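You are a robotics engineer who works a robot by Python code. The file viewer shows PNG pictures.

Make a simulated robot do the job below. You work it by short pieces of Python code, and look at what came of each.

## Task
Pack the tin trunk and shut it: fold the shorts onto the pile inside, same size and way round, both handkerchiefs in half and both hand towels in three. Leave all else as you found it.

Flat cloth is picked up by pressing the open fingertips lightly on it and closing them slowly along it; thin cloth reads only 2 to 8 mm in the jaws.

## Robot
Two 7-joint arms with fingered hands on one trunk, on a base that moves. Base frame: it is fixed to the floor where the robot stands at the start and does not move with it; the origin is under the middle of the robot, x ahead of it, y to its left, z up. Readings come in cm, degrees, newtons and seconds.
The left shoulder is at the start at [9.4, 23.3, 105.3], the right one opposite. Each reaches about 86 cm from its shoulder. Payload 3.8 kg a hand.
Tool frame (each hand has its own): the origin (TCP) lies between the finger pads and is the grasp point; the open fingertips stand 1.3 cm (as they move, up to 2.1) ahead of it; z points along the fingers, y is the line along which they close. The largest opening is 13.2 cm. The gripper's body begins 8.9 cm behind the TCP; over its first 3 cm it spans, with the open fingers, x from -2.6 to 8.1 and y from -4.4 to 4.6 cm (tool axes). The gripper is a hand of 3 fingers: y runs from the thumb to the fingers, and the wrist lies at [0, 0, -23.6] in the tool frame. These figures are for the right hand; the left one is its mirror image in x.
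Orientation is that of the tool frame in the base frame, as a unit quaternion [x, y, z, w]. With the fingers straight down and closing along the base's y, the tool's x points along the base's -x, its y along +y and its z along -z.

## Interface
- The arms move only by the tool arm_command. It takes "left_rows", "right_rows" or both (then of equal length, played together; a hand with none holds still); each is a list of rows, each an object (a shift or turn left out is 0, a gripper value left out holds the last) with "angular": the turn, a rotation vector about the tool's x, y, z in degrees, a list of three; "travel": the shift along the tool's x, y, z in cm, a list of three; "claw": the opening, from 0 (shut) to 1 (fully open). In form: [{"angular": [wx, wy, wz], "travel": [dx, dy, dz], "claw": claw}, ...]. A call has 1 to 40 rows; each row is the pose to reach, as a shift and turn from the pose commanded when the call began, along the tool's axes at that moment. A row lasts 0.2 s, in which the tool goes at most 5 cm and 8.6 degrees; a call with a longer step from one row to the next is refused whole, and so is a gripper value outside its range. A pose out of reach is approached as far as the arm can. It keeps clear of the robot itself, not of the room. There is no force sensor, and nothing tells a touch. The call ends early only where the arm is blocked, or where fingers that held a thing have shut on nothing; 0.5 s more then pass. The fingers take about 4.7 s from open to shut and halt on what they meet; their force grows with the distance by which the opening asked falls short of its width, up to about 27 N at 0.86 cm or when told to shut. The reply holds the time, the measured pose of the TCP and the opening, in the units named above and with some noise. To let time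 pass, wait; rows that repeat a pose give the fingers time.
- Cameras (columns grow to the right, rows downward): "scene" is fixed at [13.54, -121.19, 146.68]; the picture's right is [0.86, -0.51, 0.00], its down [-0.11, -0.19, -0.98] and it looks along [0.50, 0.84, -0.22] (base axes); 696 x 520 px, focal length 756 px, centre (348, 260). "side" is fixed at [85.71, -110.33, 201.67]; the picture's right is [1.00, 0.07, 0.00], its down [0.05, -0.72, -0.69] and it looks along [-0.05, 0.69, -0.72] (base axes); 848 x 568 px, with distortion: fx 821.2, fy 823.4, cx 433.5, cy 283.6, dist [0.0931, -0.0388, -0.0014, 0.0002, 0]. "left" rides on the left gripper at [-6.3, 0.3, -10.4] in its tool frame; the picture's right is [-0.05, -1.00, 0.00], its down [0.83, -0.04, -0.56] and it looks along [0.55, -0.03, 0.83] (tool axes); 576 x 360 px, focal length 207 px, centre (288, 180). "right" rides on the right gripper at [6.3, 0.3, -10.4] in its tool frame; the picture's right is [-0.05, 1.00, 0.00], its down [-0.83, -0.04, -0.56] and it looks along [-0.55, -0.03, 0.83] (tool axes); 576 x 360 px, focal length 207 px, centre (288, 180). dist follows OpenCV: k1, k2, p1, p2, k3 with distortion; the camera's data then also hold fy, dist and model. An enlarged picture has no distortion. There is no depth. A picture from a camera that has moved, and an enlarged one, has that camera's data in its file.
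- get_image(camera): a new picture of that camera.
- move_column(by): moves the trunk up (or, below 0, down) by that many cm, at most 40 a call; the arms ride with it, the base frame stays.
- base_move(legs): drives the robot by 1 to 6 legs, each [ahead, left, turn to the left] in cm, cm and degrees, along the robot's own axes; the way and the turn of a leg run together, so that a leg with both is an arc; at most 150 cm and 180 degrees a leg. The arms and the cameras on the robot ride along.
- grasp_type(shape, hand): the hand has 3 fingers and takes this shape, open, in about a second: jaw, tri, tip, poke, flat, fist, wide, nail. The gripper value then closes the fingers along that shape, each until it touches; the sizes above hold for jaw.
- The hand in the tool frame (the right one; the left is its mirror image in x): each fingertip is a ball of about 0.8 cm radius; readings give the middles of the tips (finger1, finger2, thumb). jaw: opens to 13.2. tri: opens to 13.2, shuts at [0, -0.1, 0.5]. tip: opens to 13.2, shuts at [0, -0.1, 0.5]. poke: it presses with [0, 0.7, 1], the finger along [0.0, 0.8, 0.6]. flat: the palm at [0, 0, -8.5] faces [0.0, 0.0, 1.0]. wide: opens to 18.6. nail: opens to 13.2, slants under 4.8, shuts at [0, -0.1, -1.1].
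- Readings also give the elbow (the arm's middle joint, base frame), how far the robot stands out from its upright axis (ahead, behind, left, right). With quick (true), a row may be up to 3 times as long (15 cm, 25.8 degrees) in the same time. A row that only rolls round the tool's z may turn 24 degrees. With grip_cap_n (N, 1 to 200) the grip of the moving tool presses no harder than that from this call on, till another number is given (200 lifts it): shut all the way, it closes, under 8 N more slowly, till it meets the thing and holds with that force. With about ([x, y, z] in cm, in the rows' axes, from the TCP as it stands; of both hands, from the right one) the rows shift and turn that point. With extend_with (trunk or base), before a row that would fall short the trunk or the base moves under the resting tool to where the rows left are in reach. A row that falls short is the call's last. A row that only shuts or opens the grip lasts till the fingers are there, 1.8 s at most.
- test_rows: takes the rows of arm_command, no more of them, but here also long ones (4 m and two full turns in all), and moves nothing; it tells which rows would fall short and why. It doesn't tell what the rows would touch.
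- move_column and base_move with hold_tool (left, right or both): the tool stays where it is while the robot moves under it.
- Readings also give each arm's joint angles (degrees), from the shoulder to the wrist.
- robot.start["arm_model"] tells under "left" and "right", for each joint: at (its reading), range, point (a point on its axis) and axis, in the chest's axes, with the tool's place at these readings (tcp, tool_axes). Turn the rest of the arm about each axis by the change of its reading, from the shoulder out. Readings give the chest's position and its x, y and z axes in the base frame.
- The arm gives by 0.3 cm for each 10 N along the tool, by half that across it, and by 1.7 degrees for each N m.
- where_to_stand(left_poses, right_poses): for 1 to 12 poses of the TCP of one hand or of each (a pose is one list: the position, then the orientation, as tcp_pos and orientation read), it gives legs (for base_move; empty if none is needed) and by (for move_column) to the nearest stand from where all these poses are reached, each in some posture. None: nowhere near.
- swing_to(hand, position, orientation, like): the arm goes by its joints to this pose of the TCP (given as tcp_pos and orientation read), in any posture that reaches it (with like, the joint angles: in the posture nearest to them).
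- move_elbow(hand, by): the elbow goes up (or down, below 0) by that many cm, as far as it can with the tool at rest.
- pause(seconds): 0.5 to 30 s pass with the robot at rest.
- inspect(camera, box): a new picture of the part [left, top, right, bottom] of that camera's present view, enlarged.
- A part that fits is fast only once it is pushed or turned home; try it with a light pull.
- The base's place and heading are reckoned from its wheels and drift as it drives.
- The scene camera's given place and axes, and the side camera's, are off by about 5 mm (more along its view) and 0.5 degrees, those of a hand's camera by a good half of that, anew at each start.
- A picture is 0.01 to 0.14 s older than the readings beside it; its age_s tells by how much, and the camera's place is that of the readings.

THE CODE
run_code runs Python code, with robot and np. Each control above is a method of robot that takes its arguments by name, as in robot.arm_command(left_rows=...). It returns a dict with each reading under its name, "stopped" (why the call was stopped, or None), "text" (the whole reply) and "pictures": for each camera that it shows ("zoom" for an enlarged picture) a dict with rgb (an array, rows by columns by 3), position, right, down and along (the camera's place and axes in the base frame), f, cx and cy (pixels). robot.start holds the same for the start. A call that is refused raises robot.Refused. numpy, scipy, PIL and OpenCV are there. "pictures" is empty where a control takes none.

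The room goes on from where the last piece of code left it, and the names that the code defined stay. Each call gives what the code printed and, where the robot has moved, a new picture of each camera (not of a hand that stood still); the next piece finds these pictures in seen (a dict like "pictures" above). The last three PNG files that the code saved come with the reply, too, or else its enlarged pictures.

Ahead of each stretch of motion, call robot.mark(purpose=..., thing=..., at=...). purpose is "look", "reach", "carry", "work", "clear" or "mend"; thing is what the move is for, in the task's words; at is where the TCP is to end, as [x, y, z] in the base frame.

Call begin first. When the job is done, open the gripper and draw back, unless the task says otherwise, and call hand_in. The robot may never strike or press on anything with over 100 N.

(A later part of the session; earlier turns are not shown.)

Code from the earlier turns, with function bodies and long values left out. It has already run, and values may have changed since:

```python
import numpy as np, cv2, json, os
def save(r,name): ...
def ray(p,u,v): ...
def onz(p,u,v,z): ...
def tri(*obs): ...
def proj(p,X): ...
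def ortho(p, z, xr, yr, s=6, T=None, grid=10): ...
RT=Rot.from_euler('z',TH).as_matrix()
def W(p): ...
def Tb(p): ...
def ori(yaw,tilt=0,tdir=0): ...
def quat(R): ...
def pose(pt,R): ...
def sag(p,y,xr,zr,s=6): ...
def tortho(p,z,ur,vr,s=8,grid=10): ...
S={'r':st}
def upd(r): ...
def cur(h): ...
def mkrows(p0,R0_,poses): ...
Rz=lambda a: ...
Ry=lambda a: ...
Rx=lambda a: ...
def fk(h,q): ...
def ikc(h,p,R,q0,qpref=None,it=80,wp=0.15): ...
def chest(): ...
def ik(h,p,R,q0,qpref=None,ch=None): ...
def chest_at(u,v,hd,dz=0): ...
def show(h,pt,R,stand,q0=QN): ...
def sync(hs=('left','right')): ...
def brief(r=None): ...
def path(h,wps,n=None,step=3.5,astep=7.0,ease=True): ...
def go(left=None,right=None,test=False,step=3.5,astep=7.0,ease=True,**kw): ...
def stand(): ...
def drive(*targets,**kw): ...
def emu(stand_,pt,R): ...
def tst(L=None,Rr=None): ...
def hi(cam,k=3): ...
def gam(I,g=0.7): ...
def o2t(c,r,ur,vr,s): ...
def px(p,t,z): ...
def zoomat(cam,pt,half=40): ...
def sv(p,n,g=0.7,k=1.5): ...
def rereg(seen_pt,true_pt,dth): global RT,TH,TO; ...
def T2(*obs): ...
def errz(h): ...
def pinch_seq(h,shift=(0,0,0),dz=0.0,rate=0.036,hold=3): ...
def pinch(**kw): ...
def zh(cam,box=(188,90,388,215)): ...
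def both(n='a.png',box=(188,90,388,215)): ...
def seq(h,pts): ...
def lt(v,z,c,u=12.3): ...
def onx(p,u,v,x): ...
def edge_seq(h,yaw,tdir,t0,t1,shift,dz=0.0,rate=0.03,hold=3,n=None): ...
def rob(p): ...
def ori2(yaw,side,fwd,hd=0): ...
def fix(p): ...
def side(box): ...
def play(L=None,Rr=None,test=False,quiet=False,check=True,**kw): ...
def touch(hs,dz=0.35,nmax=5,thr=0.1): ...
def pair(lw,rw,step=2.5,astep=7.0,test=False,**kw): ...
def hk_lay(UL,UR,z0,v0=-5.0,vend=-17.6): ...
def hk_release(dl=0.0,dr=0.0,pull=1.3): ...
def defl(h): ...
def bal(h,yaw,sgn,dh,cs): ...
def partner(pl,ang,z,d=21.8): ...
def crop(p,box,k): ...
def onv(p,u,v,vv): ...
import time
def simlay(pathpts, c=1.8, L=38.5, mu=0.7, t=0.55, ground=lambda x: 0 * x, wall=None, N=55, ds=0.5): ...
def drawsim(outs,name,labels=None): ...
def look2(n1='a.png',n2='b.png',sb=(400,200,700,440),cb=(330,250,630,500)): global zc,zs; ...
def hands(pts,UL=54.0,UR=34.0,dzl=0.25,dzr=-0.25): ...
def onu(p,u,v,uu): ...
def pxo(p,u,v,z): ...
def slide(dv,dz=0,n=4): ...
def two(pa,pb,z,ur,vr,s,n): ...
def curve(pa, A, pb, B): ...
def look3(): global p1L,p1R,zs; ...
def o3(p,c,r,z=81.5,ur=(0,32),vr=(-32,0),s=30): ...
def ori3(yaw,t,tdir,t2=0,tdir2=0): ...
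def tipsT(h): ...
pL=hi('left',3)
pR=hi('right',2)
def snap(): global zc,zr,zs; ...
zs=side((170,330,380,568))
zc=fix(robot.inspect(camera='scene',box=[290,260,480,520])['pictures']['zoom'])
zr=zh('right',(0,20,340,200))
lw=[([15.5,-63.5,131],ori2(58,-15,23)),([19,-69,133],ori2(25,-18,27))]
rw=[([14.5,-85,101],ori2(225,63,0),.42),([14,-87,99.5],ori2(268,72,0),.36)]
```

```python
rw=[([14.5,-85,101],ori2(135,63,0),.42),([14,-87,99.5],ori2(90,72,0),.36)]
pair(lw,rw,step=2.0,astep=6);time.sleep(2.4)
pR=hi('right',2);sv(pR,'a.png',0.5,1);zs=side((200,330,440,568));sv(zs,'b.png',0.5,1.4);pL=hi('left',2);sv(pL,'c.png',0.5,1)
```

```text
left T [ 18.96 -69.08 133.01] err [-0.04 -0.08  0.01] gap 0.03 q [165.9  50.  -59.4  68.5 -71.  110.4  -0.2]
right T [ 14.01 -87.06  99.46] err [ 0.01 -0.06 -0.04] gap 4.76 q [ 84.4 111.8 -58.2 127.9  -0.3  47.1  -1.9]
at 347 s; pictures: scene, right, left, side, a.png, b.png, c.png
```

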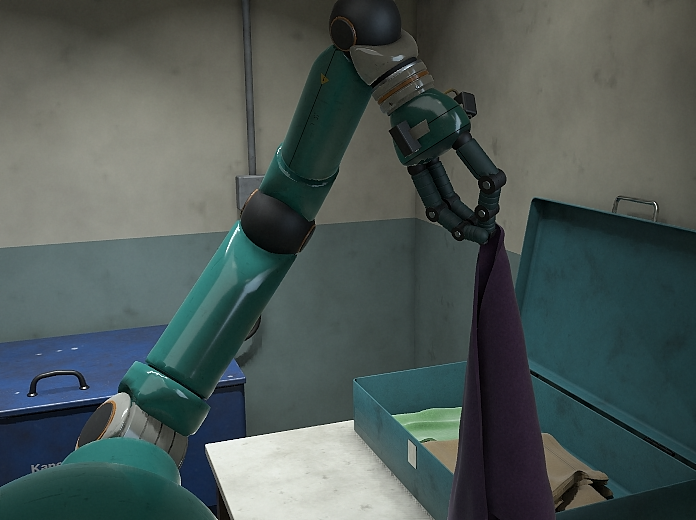

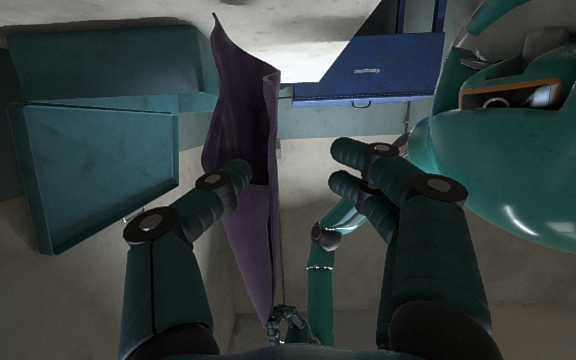

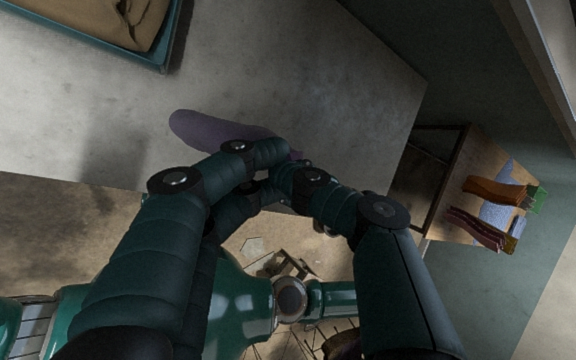

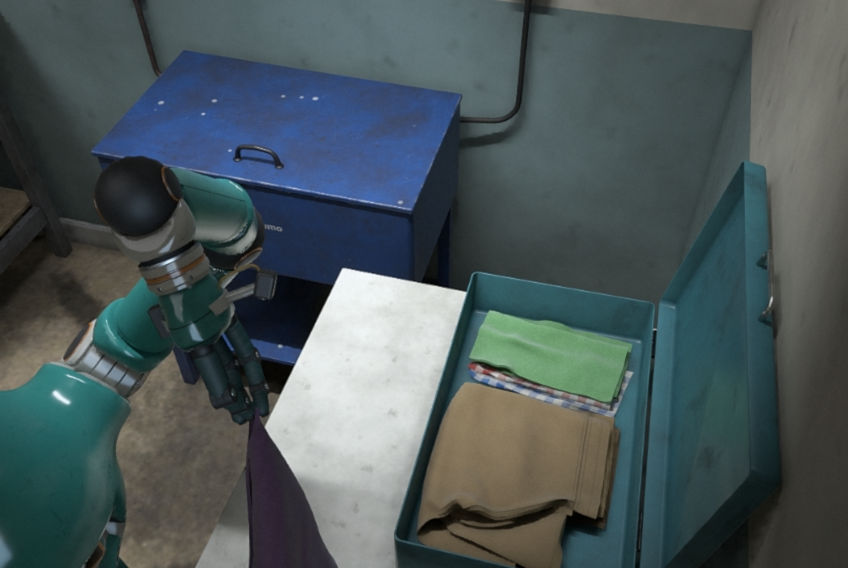

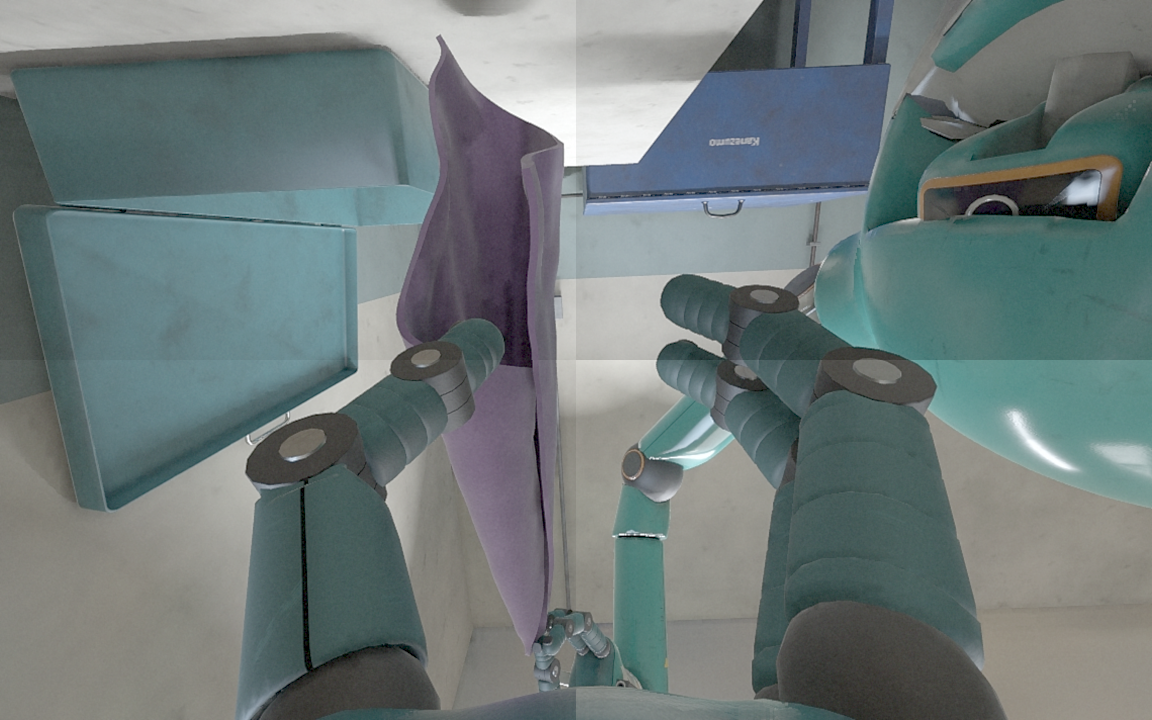

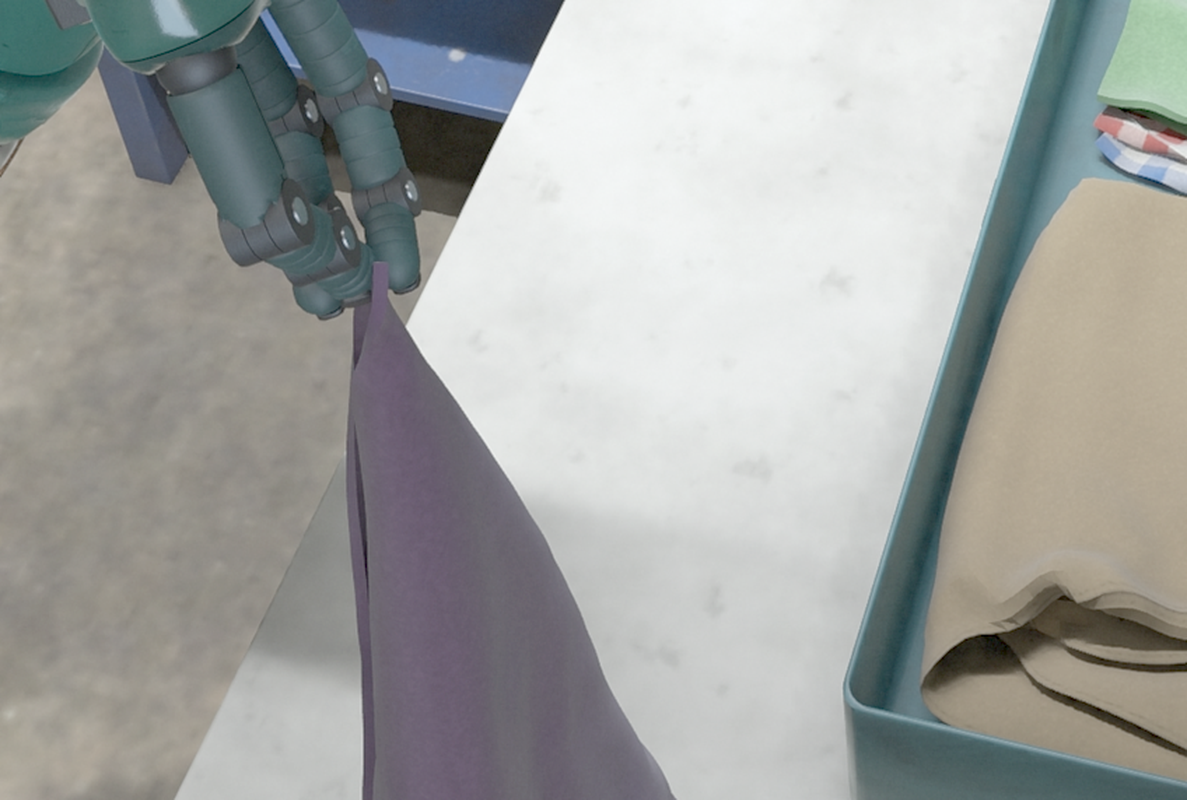

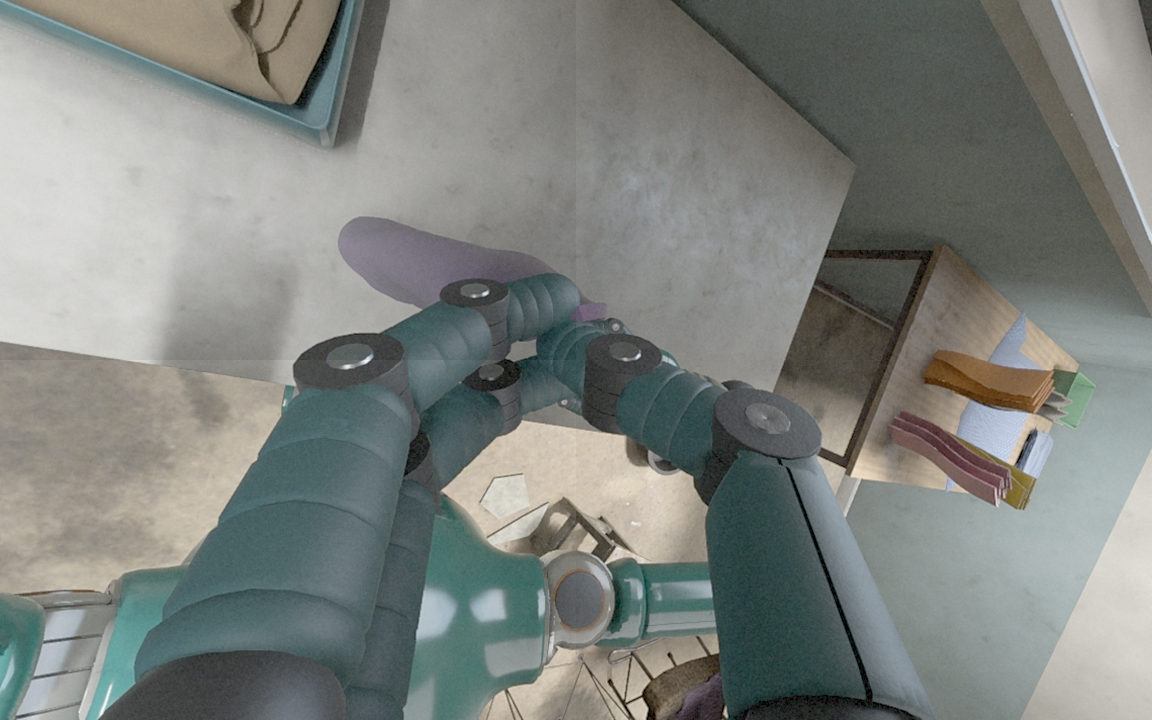

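```python
zc=fix(robot.inspect(camera='scene',box=[420,220,580,520])['pictures']['zoom']);sv(zc,'a.png',0.45,2)
zr=zh('right',(190,10,320,230));sv(zr,'b.png',0.5,2.4)
o,d=ray(pR,527,160);o=Tb(o);d=d@RT;print(o,d)
P1=tipsT('left')[[0,2]].mean(0)
for t in range(14,30,2): X=o+d*t;print(t,X.round(1),np.linalg.norm(X-P1).round(1))
```

```text
[ 13.7 -98.8  96.7] [ 0.1  1.  -0.2]
14 [ 15.3 -85.1  94.2] 42.2
16 [ 15.5 -83.1  93.9] 41.8
18 [ 15.8 -81.2  93.5] 41.5
20 [ 16.  -79.2  93.2] 41.3
22 [ 16.2 -77.3  92.8] 41.1
24 [ 16.4 -75.3  92.5] 41.1
26 [ 16.7 -73.4  92.1] 41.2
28 [ 16.9 -71.4  91.8] 41.3
at 350 s; pictures: a.png, b.png
```

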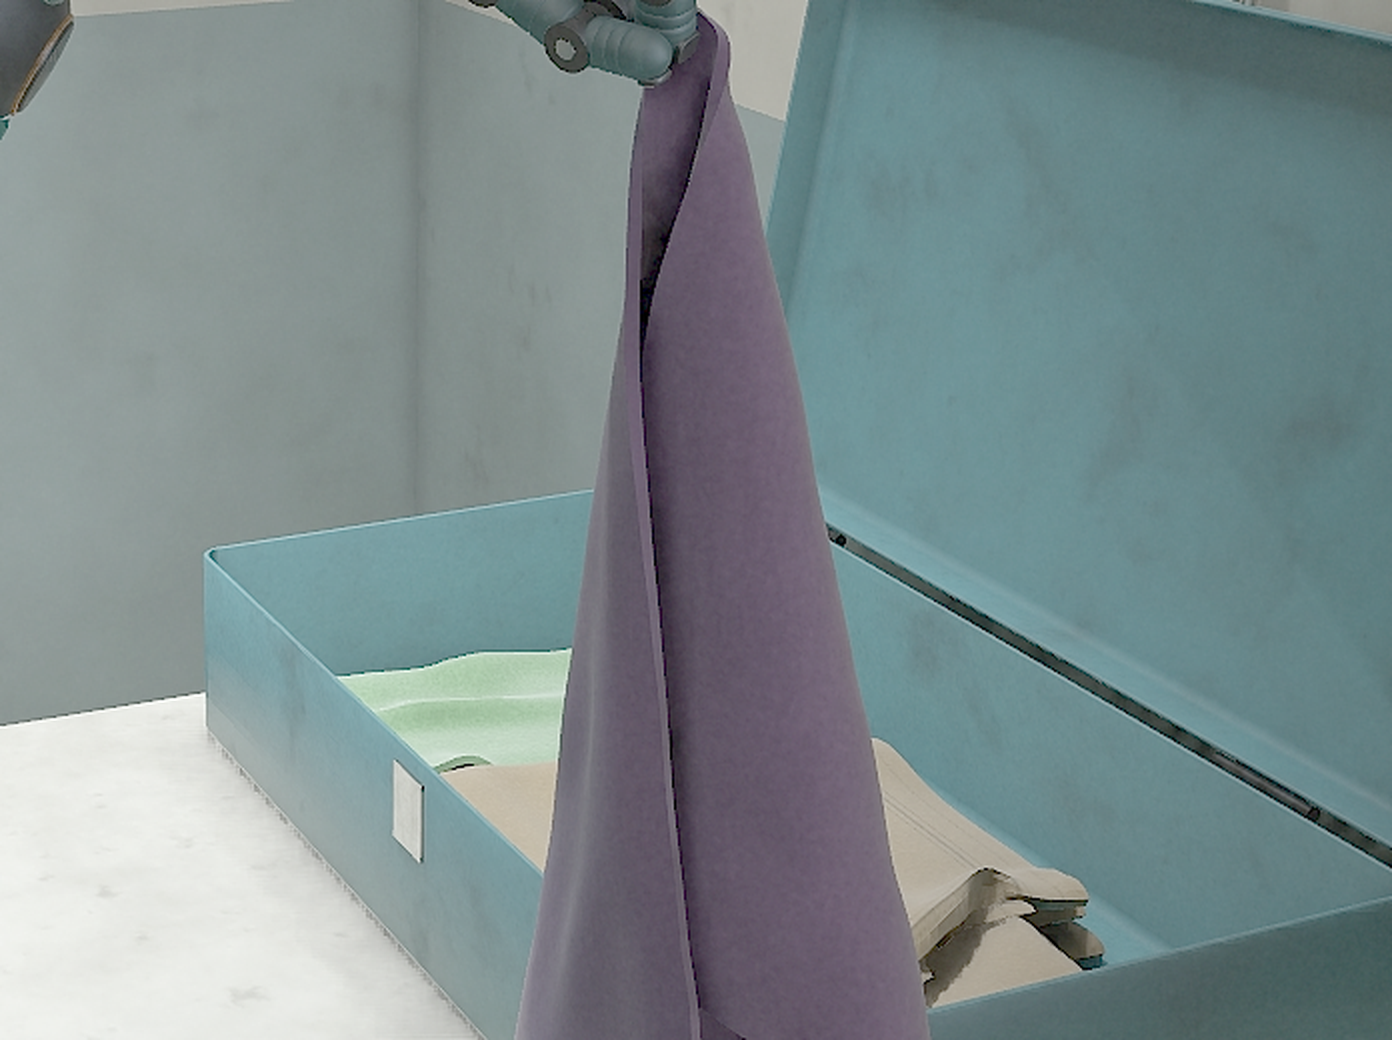

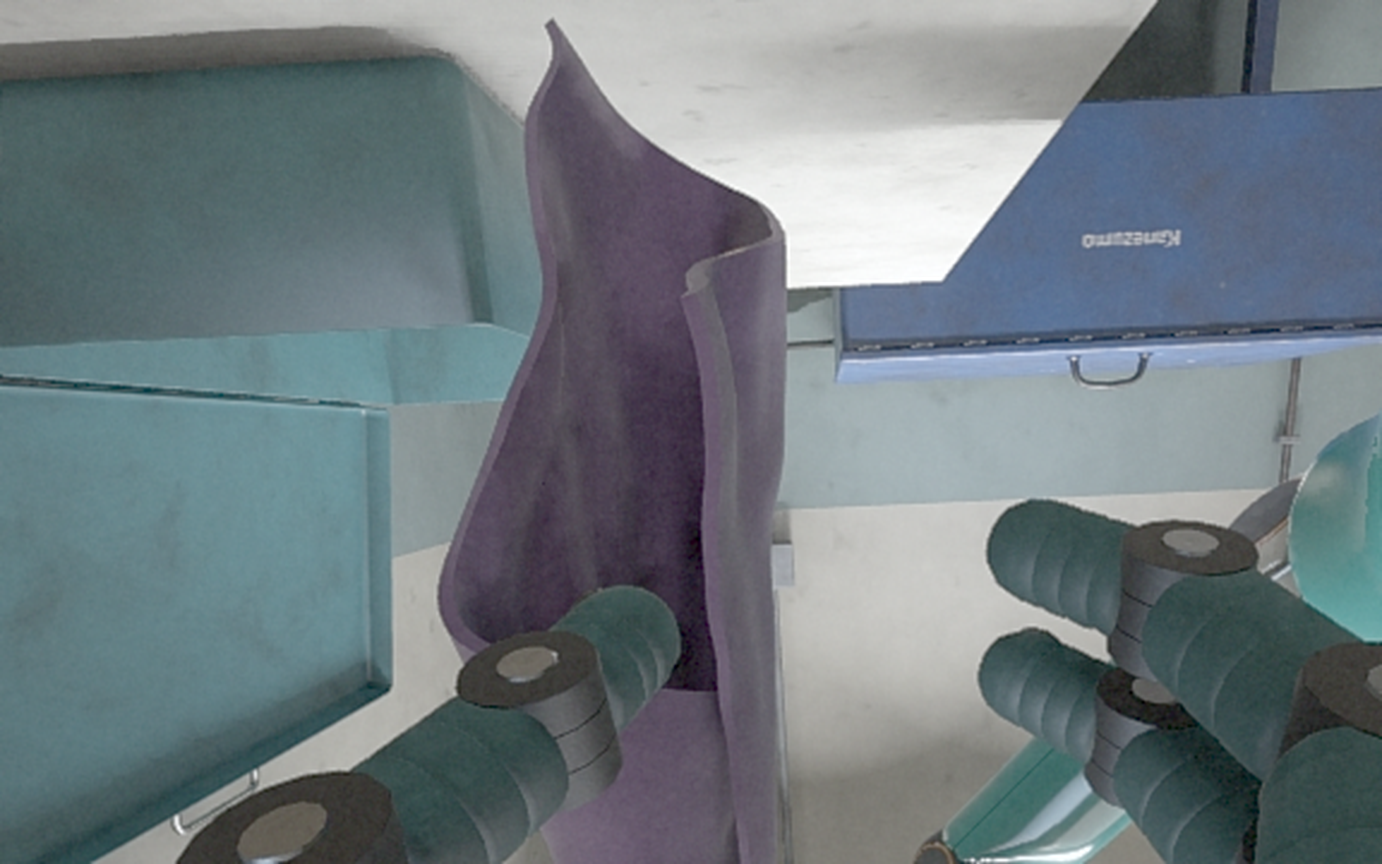

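```python
curve(zc,np.array([(655,600),(674,800),(686,930),(697,1030)])/2,zr,np.array([(690,295),(712,400),(712,540),(725,700),(742,860)])/2.4)
```

```text
[ 19.3 -68.5 114. ] 1.08
[ 17.7 -74.1 110.4] 0.28
[ 17.1 -76.5 107.7] 0.01
[ 17.  -77.5 105.1] 0.01
at 350 s; pictures: none, as the robot has not moved
```

```python
zr0=zr
go(right=[([15.6,-84,97.6],ori2(90,73,0),.34),([16.1,-81.5,96.6],ori2(90,74,0),.32)],step=2)
zr=zh('right',(208,60,368,240));sv(zr,'b.png',0.5,2.4)
```

```text
left T [ 18.96 -69.07 133.01] err [-0.04 -0.07  0.01] gap 0.03 q [166.   49.9 -59.4  68.3 -71.  110.5  -0.2]
right T [ 16.08 -81.54  96.64] err [-0.02 -0.04  0.04] gap 4.23 q [ 88.2  98.9 -62.6 127.6  -7.1  36.7   2. ]
at 351 s; pictures: scene, right, side, b.png
```

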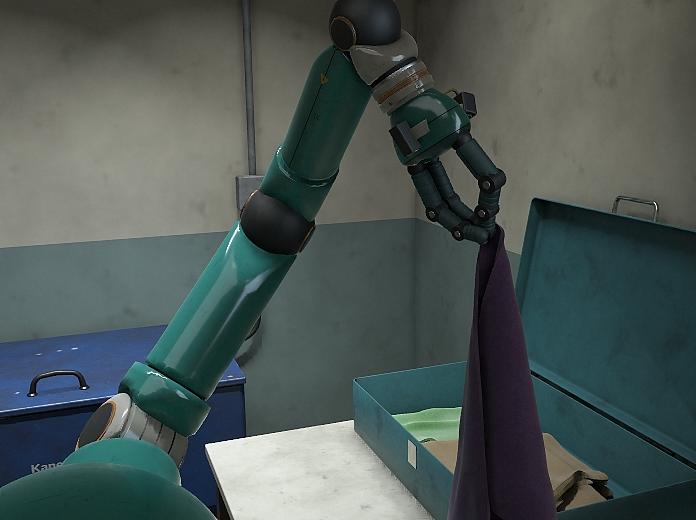

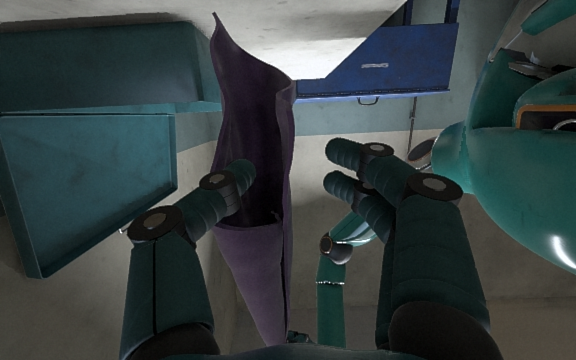

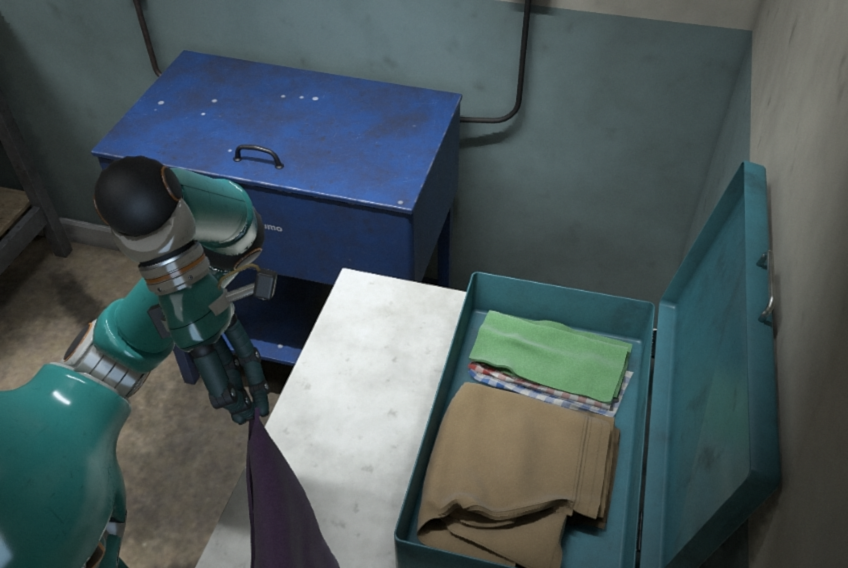

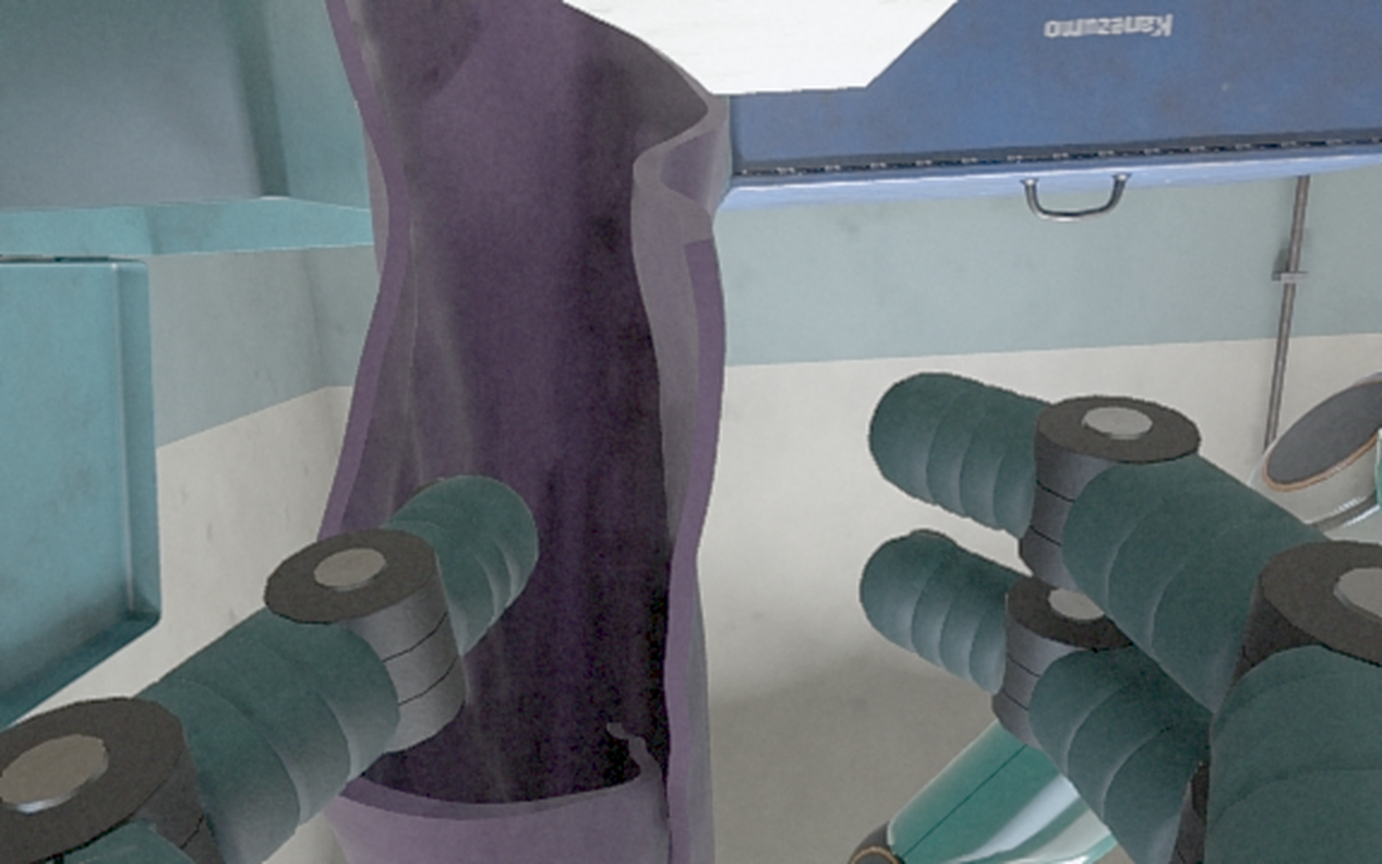

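```python
T2((zr0,689/2.4,295/2.4),(zr,698/2.4,242/2.4))
o,d=ray(zr,698/2.4,242/2.4);o=Tb(o);d=d@RT
for t in (12,14,16,18): print(t,(o+d*t).round(1), 28/2.4/zr['f']*t*(d@RT.T@np.array(zr['along'])))
print(tipsT('right').round(1))
# thickness from the left hand's view earlier is about 0.5
```

```text
[ 16.14 -81.63  93.63] [0.42, 0.42]
12 [ 15.9 -81.2  93.3] 0.32004612971254437
14 [ 15.9 -79.2  93.3] 0.3733871513313018
16 [ 15.9 -77.2  93.3] 0.42672817295005916
18 [ 15.9 -75.2  93.2] 0.4800691945688166
[[ 13.2 -81.5  95.3]
 [ 13.2 -80.7  97.6]
 [ 19.1 -81.1  96.5]]
at 351 s; pictures: none, as the robot has not moved
```

```python
zr1=zr
go(right=[([16.0,-77.2,95.9],ori2(90,75,0),.26)],step=1.6)
zr=zh('right',(208,60,368,240));sv(zr,'b.png',0.5,2.4)
```

```text
left T [ 18.97 -69.06 133.  ] err [-0.03 -0.06  0.  ] gap 0.03 q [166.   49.9 -59.4  68.4 -71.  110.5  -0.2]
right T [ 15.95 -77.23  95.85] err [-0.05 -0.03 -0.05] gap 3.25 q [ 90.6  91.6 -64.3 129.7 -12.9  28.3   7.2]
at 353 s; pictures: scene, right, side, b.png
```

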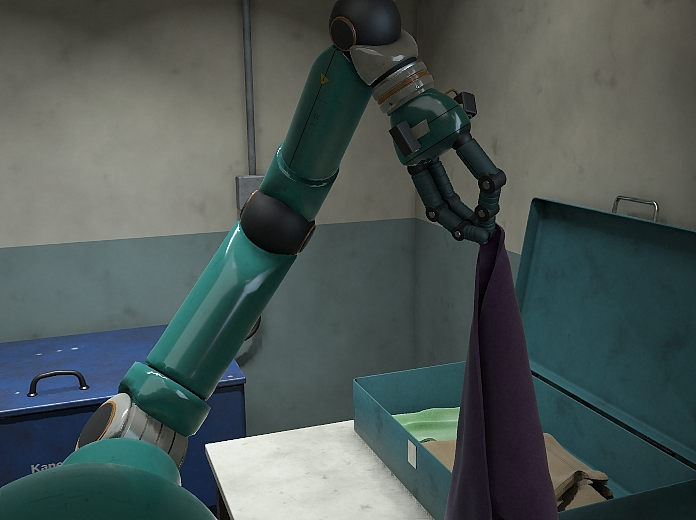

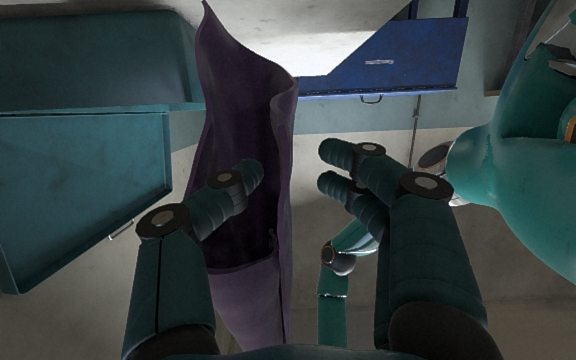

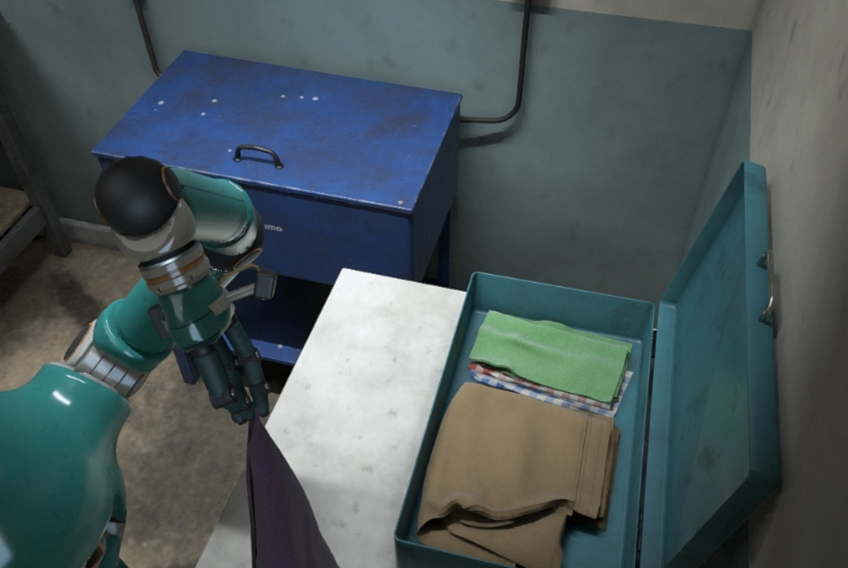

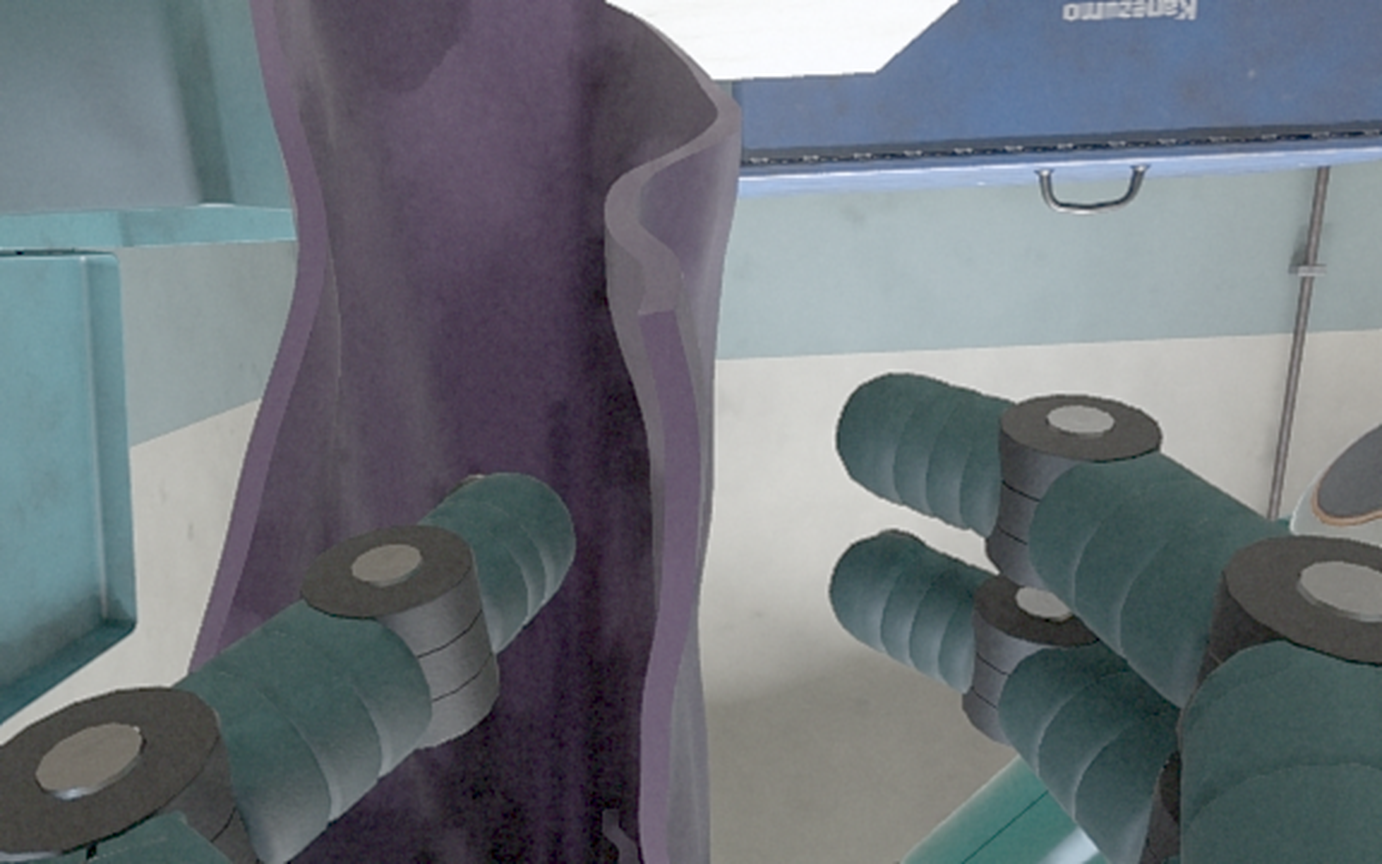

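```python
Rq=ori2(90,75,0)
play(None,seq('right',[([16.1,-76.3,95.8],Rq,.25),([16.2,-75.0,95.6],Rq,.23),([16.2,-74.1,95.45],Rq,.2),([16.2,-73.9,95.4],Rq,.15),([16.2,-73.9,95.4],Rq,0),([16.2,-73.9,95.4],Rq,0)]))
print(S['r']['right_fingertips'],S['r']['left_fingertips'])
zr=zh('right',(208,60,368,240));sv(zr,'b.png',0.5,2.4)
```

```text
left T [ 18.97 -69.06 132.99] err [-0.03 -0.06 -0.01] gap 0.03 q [166.   49.9 -59.4  68.4 -71.  110.5  -0.2]
right T [ 16.18 -73.98  95.44] err [-0.02 -0.08  0.04] gap 0.0 q [ 95.1  86.  -68.2 129.9 -18.6  22.8  12.8]
[[1.2, 0.39, 0.56], [-1.19, 0.52, 0.65], [-0.03, -0.84, 0.46]] [[-1.19, 0.59, 0.41], [1.21, 0.18, 0.22], [-0.02, 0.09, -0.06]]
at 356 s; pictures: scene, right, side, b.png
```

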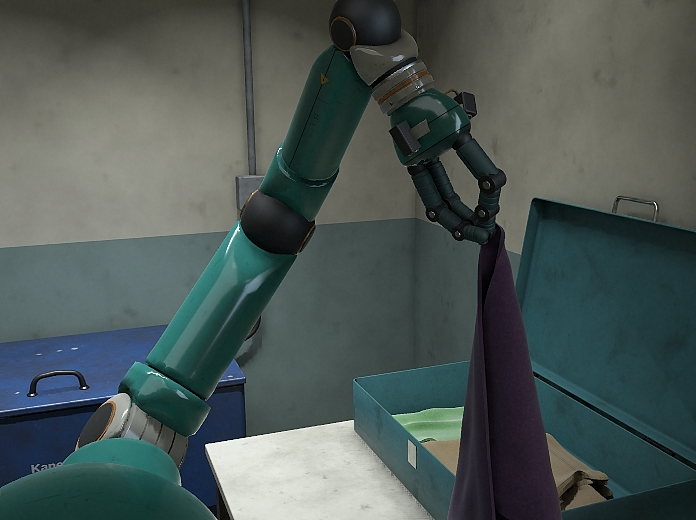

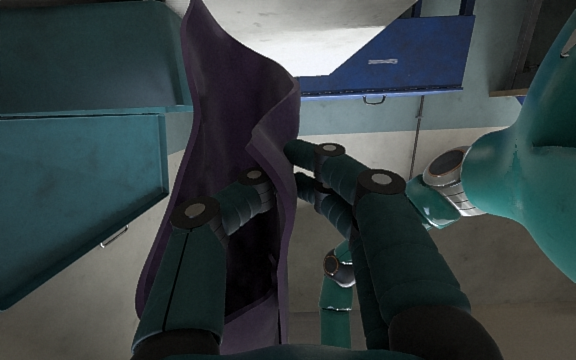

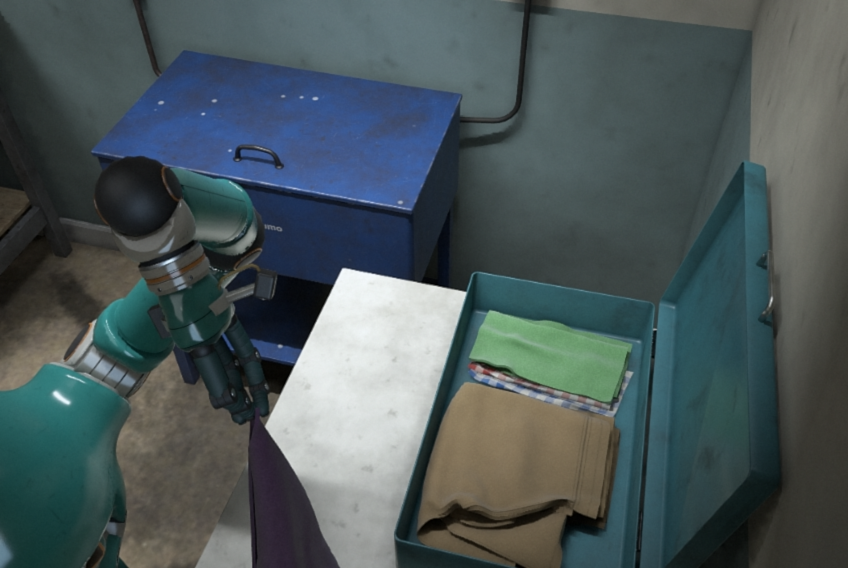

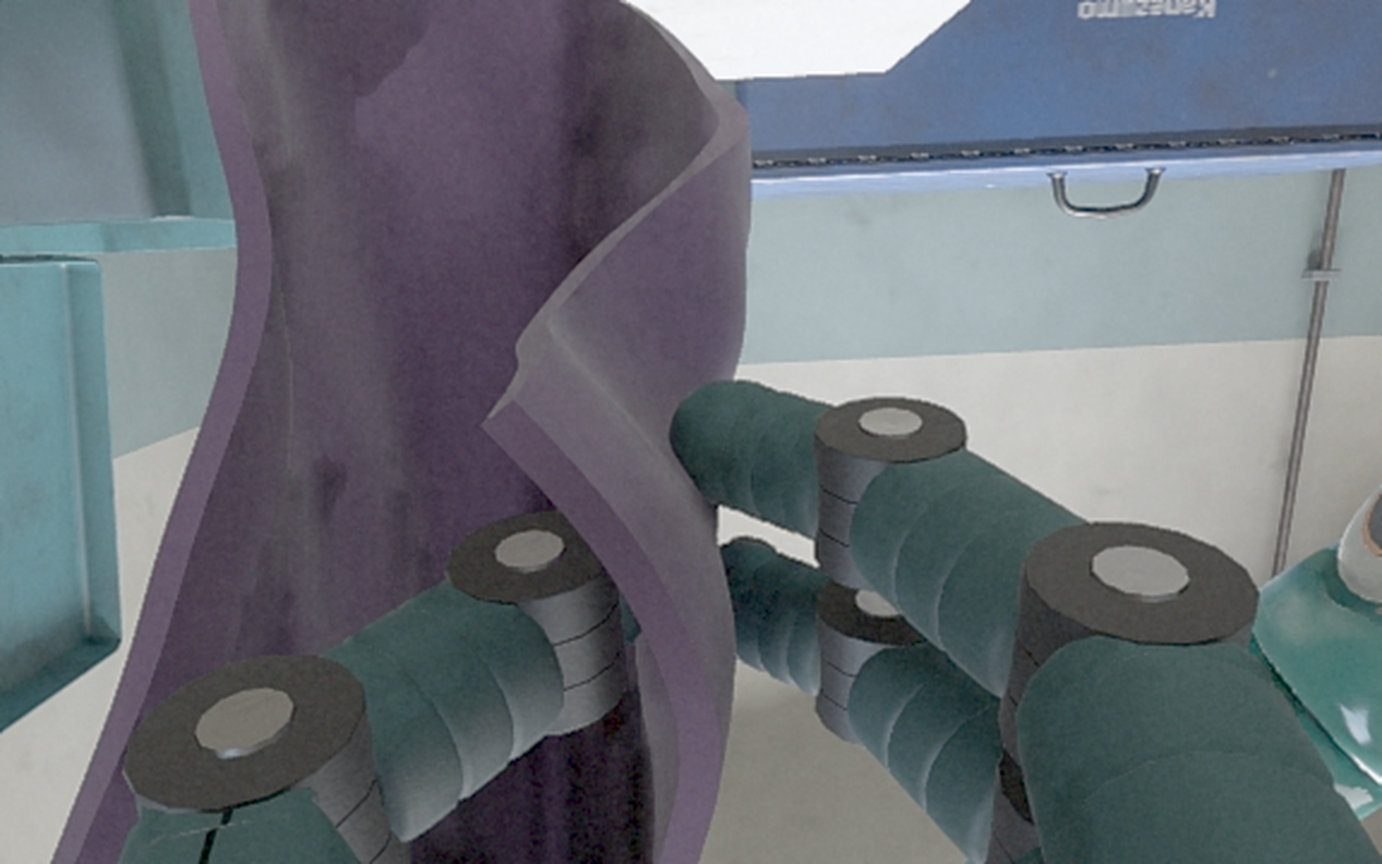

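```python
robot.mark(purpose='work',thing='purple hand towel',at=list(map(float,W([9,-104.5,111.5]))))
lw=[];rw=[]
for f in (0.2,0.4,0.6,0.8,1.0):
    pl_=np.array([19-10*f,-69+1.0*f,133-19*f]);a=np.radians(7.5+(85-7.5)*f);D=38-1.3*min(1,f*2.5)
    pr_=pl_+np.array([-2.8*(1-f),-D*np.sin(a),-D*np.cos(a)])
    lw.append((pl_,ori2(25,-18+6*f,27-22*f)));rw.append((pr_,ori2(90,75-70*f,0),0))
print(np.array([r[0] for r in rw]).round(1))
pair(lw,rw,step=2.3,astep=6);print(S['r']['left_fingertips']);time.sleep(1.5)
pR=hi('right',2);sv(pR,'a.png',0.5,1);pL=hi('left',2);sv(pL,'c.png',0.5,1)
```

```text
[[  14.8  -83.4   94.8]
 [  13.3  -91.4   96.7]
 [  11.9  -98.1  100. ]
 [  10.4 -102.6  104.9]
 [   9.  -104.6  110.8]]
left T [  8.97 -68.15 114.02] err [-0.03 -0.15  0.02] gap 0.03 q [149.6  60.4 -57.6 108.1 -50.4 100.4  28.6]
right T [   9.02 -104.6   110.77] err [ 0.02 -0.04 -0.03] gap 0.0 q [ 53.2 131.7   9.6 106.9 -37.3 103.5  35.8]
[[-1.19, 0.59, 0.41], [1.21, 0.18, 0.22], [-0.02, 0.09, -0.06]]
at 364 s; pictures: scene, right, left, side, a.png, c.png
```

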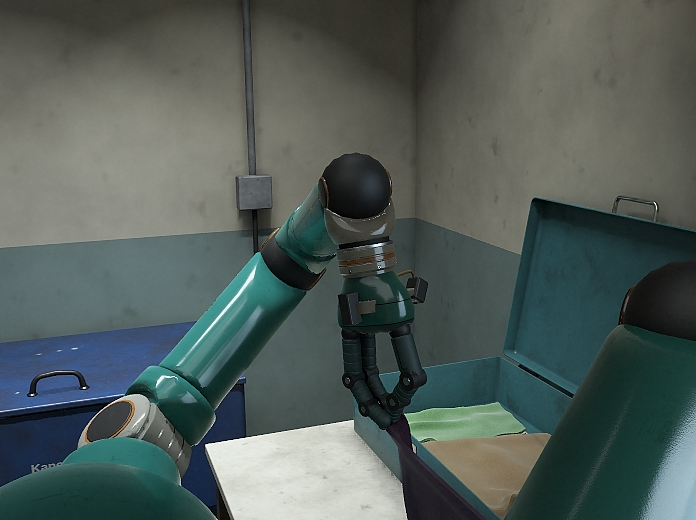

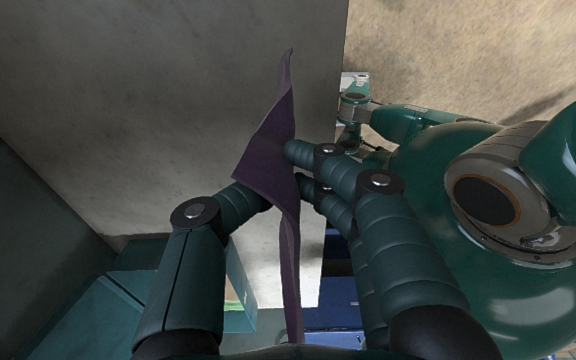

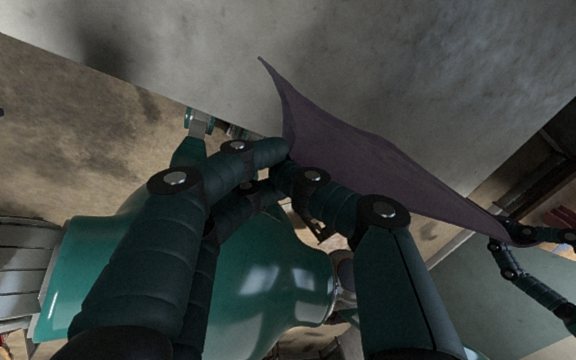

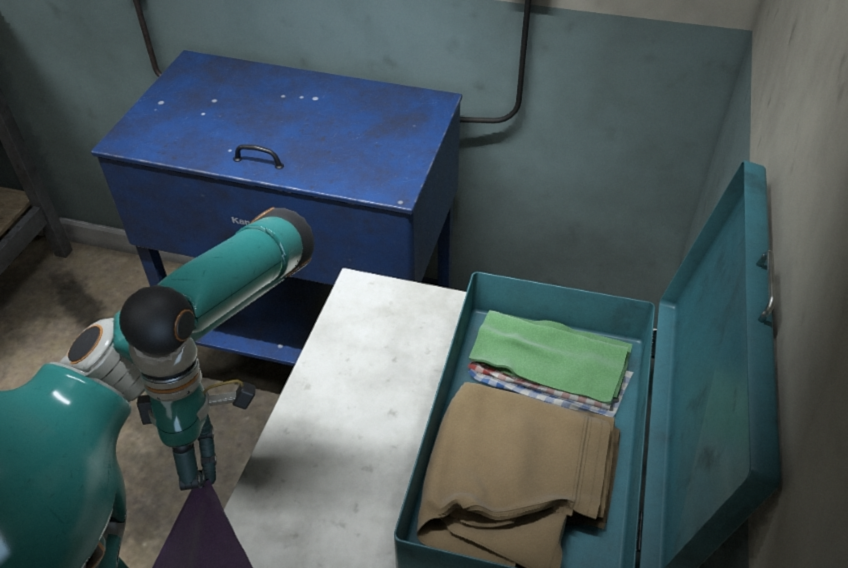

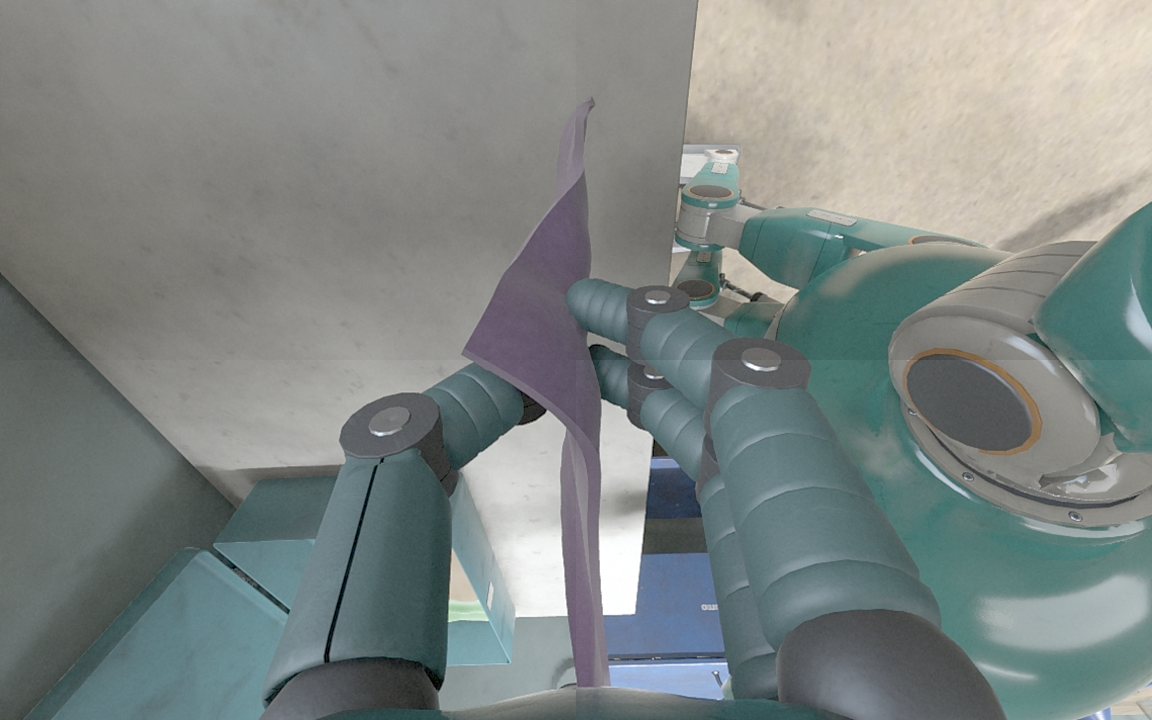

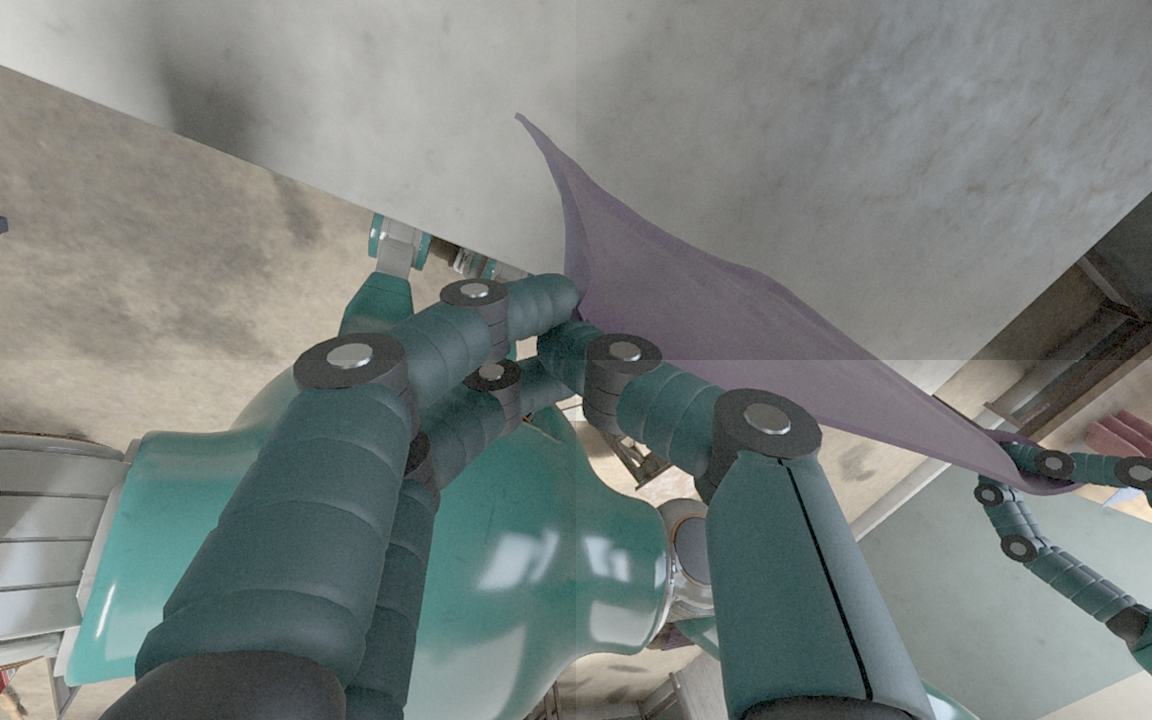

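```python
P1=tipsT('left')[[0,2]].mean(0)
o,d=ray(pL,517,115);o=Tb(o);d=d@RT
for t in (34,36,38,40,42): X=o+d*t;print(X.round(1),np.linalg.norm(X-P1).round(1))
for z in (84,86): print(Tb(onz(pR,592,99,z)).round(1))
print([Tb(onz(pR,*q,80)).round(1) for q in [(696,5),(636,612)]],Tb(onz(pL,5,68,80)).round(1))
print(Tb(onz(pR,514,617,80)).round(1),Tb(onz(pR,447,470,80)).round(1))
```

```text
[ 13.  -67.4  90.4] 23.7
[ 13.  -67.7  88.4] 25.6
[ 12.9 -67.9  86.4] 27.6
[ 12.9 -68.2  84.4] 29.6
[ 12.9 -68.5  82.4] 31.5
[   7.5 -107.3   84. ]
[   7.6 -107.5   86. ]
[array([  -0.5, -112.4,   80. ]), array([-0.5,  1.7, 80. ])] [ -0.6 -35.2  80. ]
[30.   2.8 80. ] [ 31.9 -57.7  80. ]
at 364 s; pictures: none, as the robot has not moved
```

```python
robot.mark(purpose='work',thing='purple hand towel',at=list(map(float,W([34.3,-68,82.4]))))
P_=[(6,109.5,-10,3,0),(6,107,-10,3,0),(11,105.2,-9,3,0),(14.5,102.6,-8,3,0),(23,94.2,-5,2,-4),(30.3,86.8,-2,0,-10)]
lw=[([u,-68,z],ori2(25,s,f)) for u,z,s,f,fr in P_]+[([33.3,-68,83.6],ori2(25,0,0)),([34.2,-68,82.4],ori2(25,0,0))]
rw=[([u,-104.7,z-3.1],ori2(90,3,fr),0) for u,z,s,f,fr in P_]+[([31.2,-104.7,82.5],ori2(90,2,-13),0),([31.5,-104.7,82.1],ori2(90,2,-14),0)]
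pair(lw,rw,step=2.1)
pR=hi('right',2);sv(pR,'a.png',0.5,1);pL=hi('left',2);sv(pL,'c.png',0.5,1)
```

```text
right hand would fall short: row 24, 25, 26, 27 (row 24: joint 2 at its end (1 is at the shoulder); short by 0.3 cm and 1.0 degrees; another posture of the arm reaches the last pose; with extend_with the robot looks for a place from which the rows are in reach)
Traceback (most recent call last):
  File "code146", line 5, in <module>
    pair(lw,rw,step=2.1)
    ~~~~^^^^^^^^^^^^^^^^
  File "code60", line 15, in pair
    return play(out['left'],out['right'],test,**kw)
  File "code49", line 11, in play
    if not ok: raise RuntimeError('rows would fall short')
               ^^^^^^^^^^^^^^^^^^^^^^^^^^^^^^^^^^^^^^^^^^^
RuntimeError: rows would fall short
at 364 s; pictures: scene, side
```

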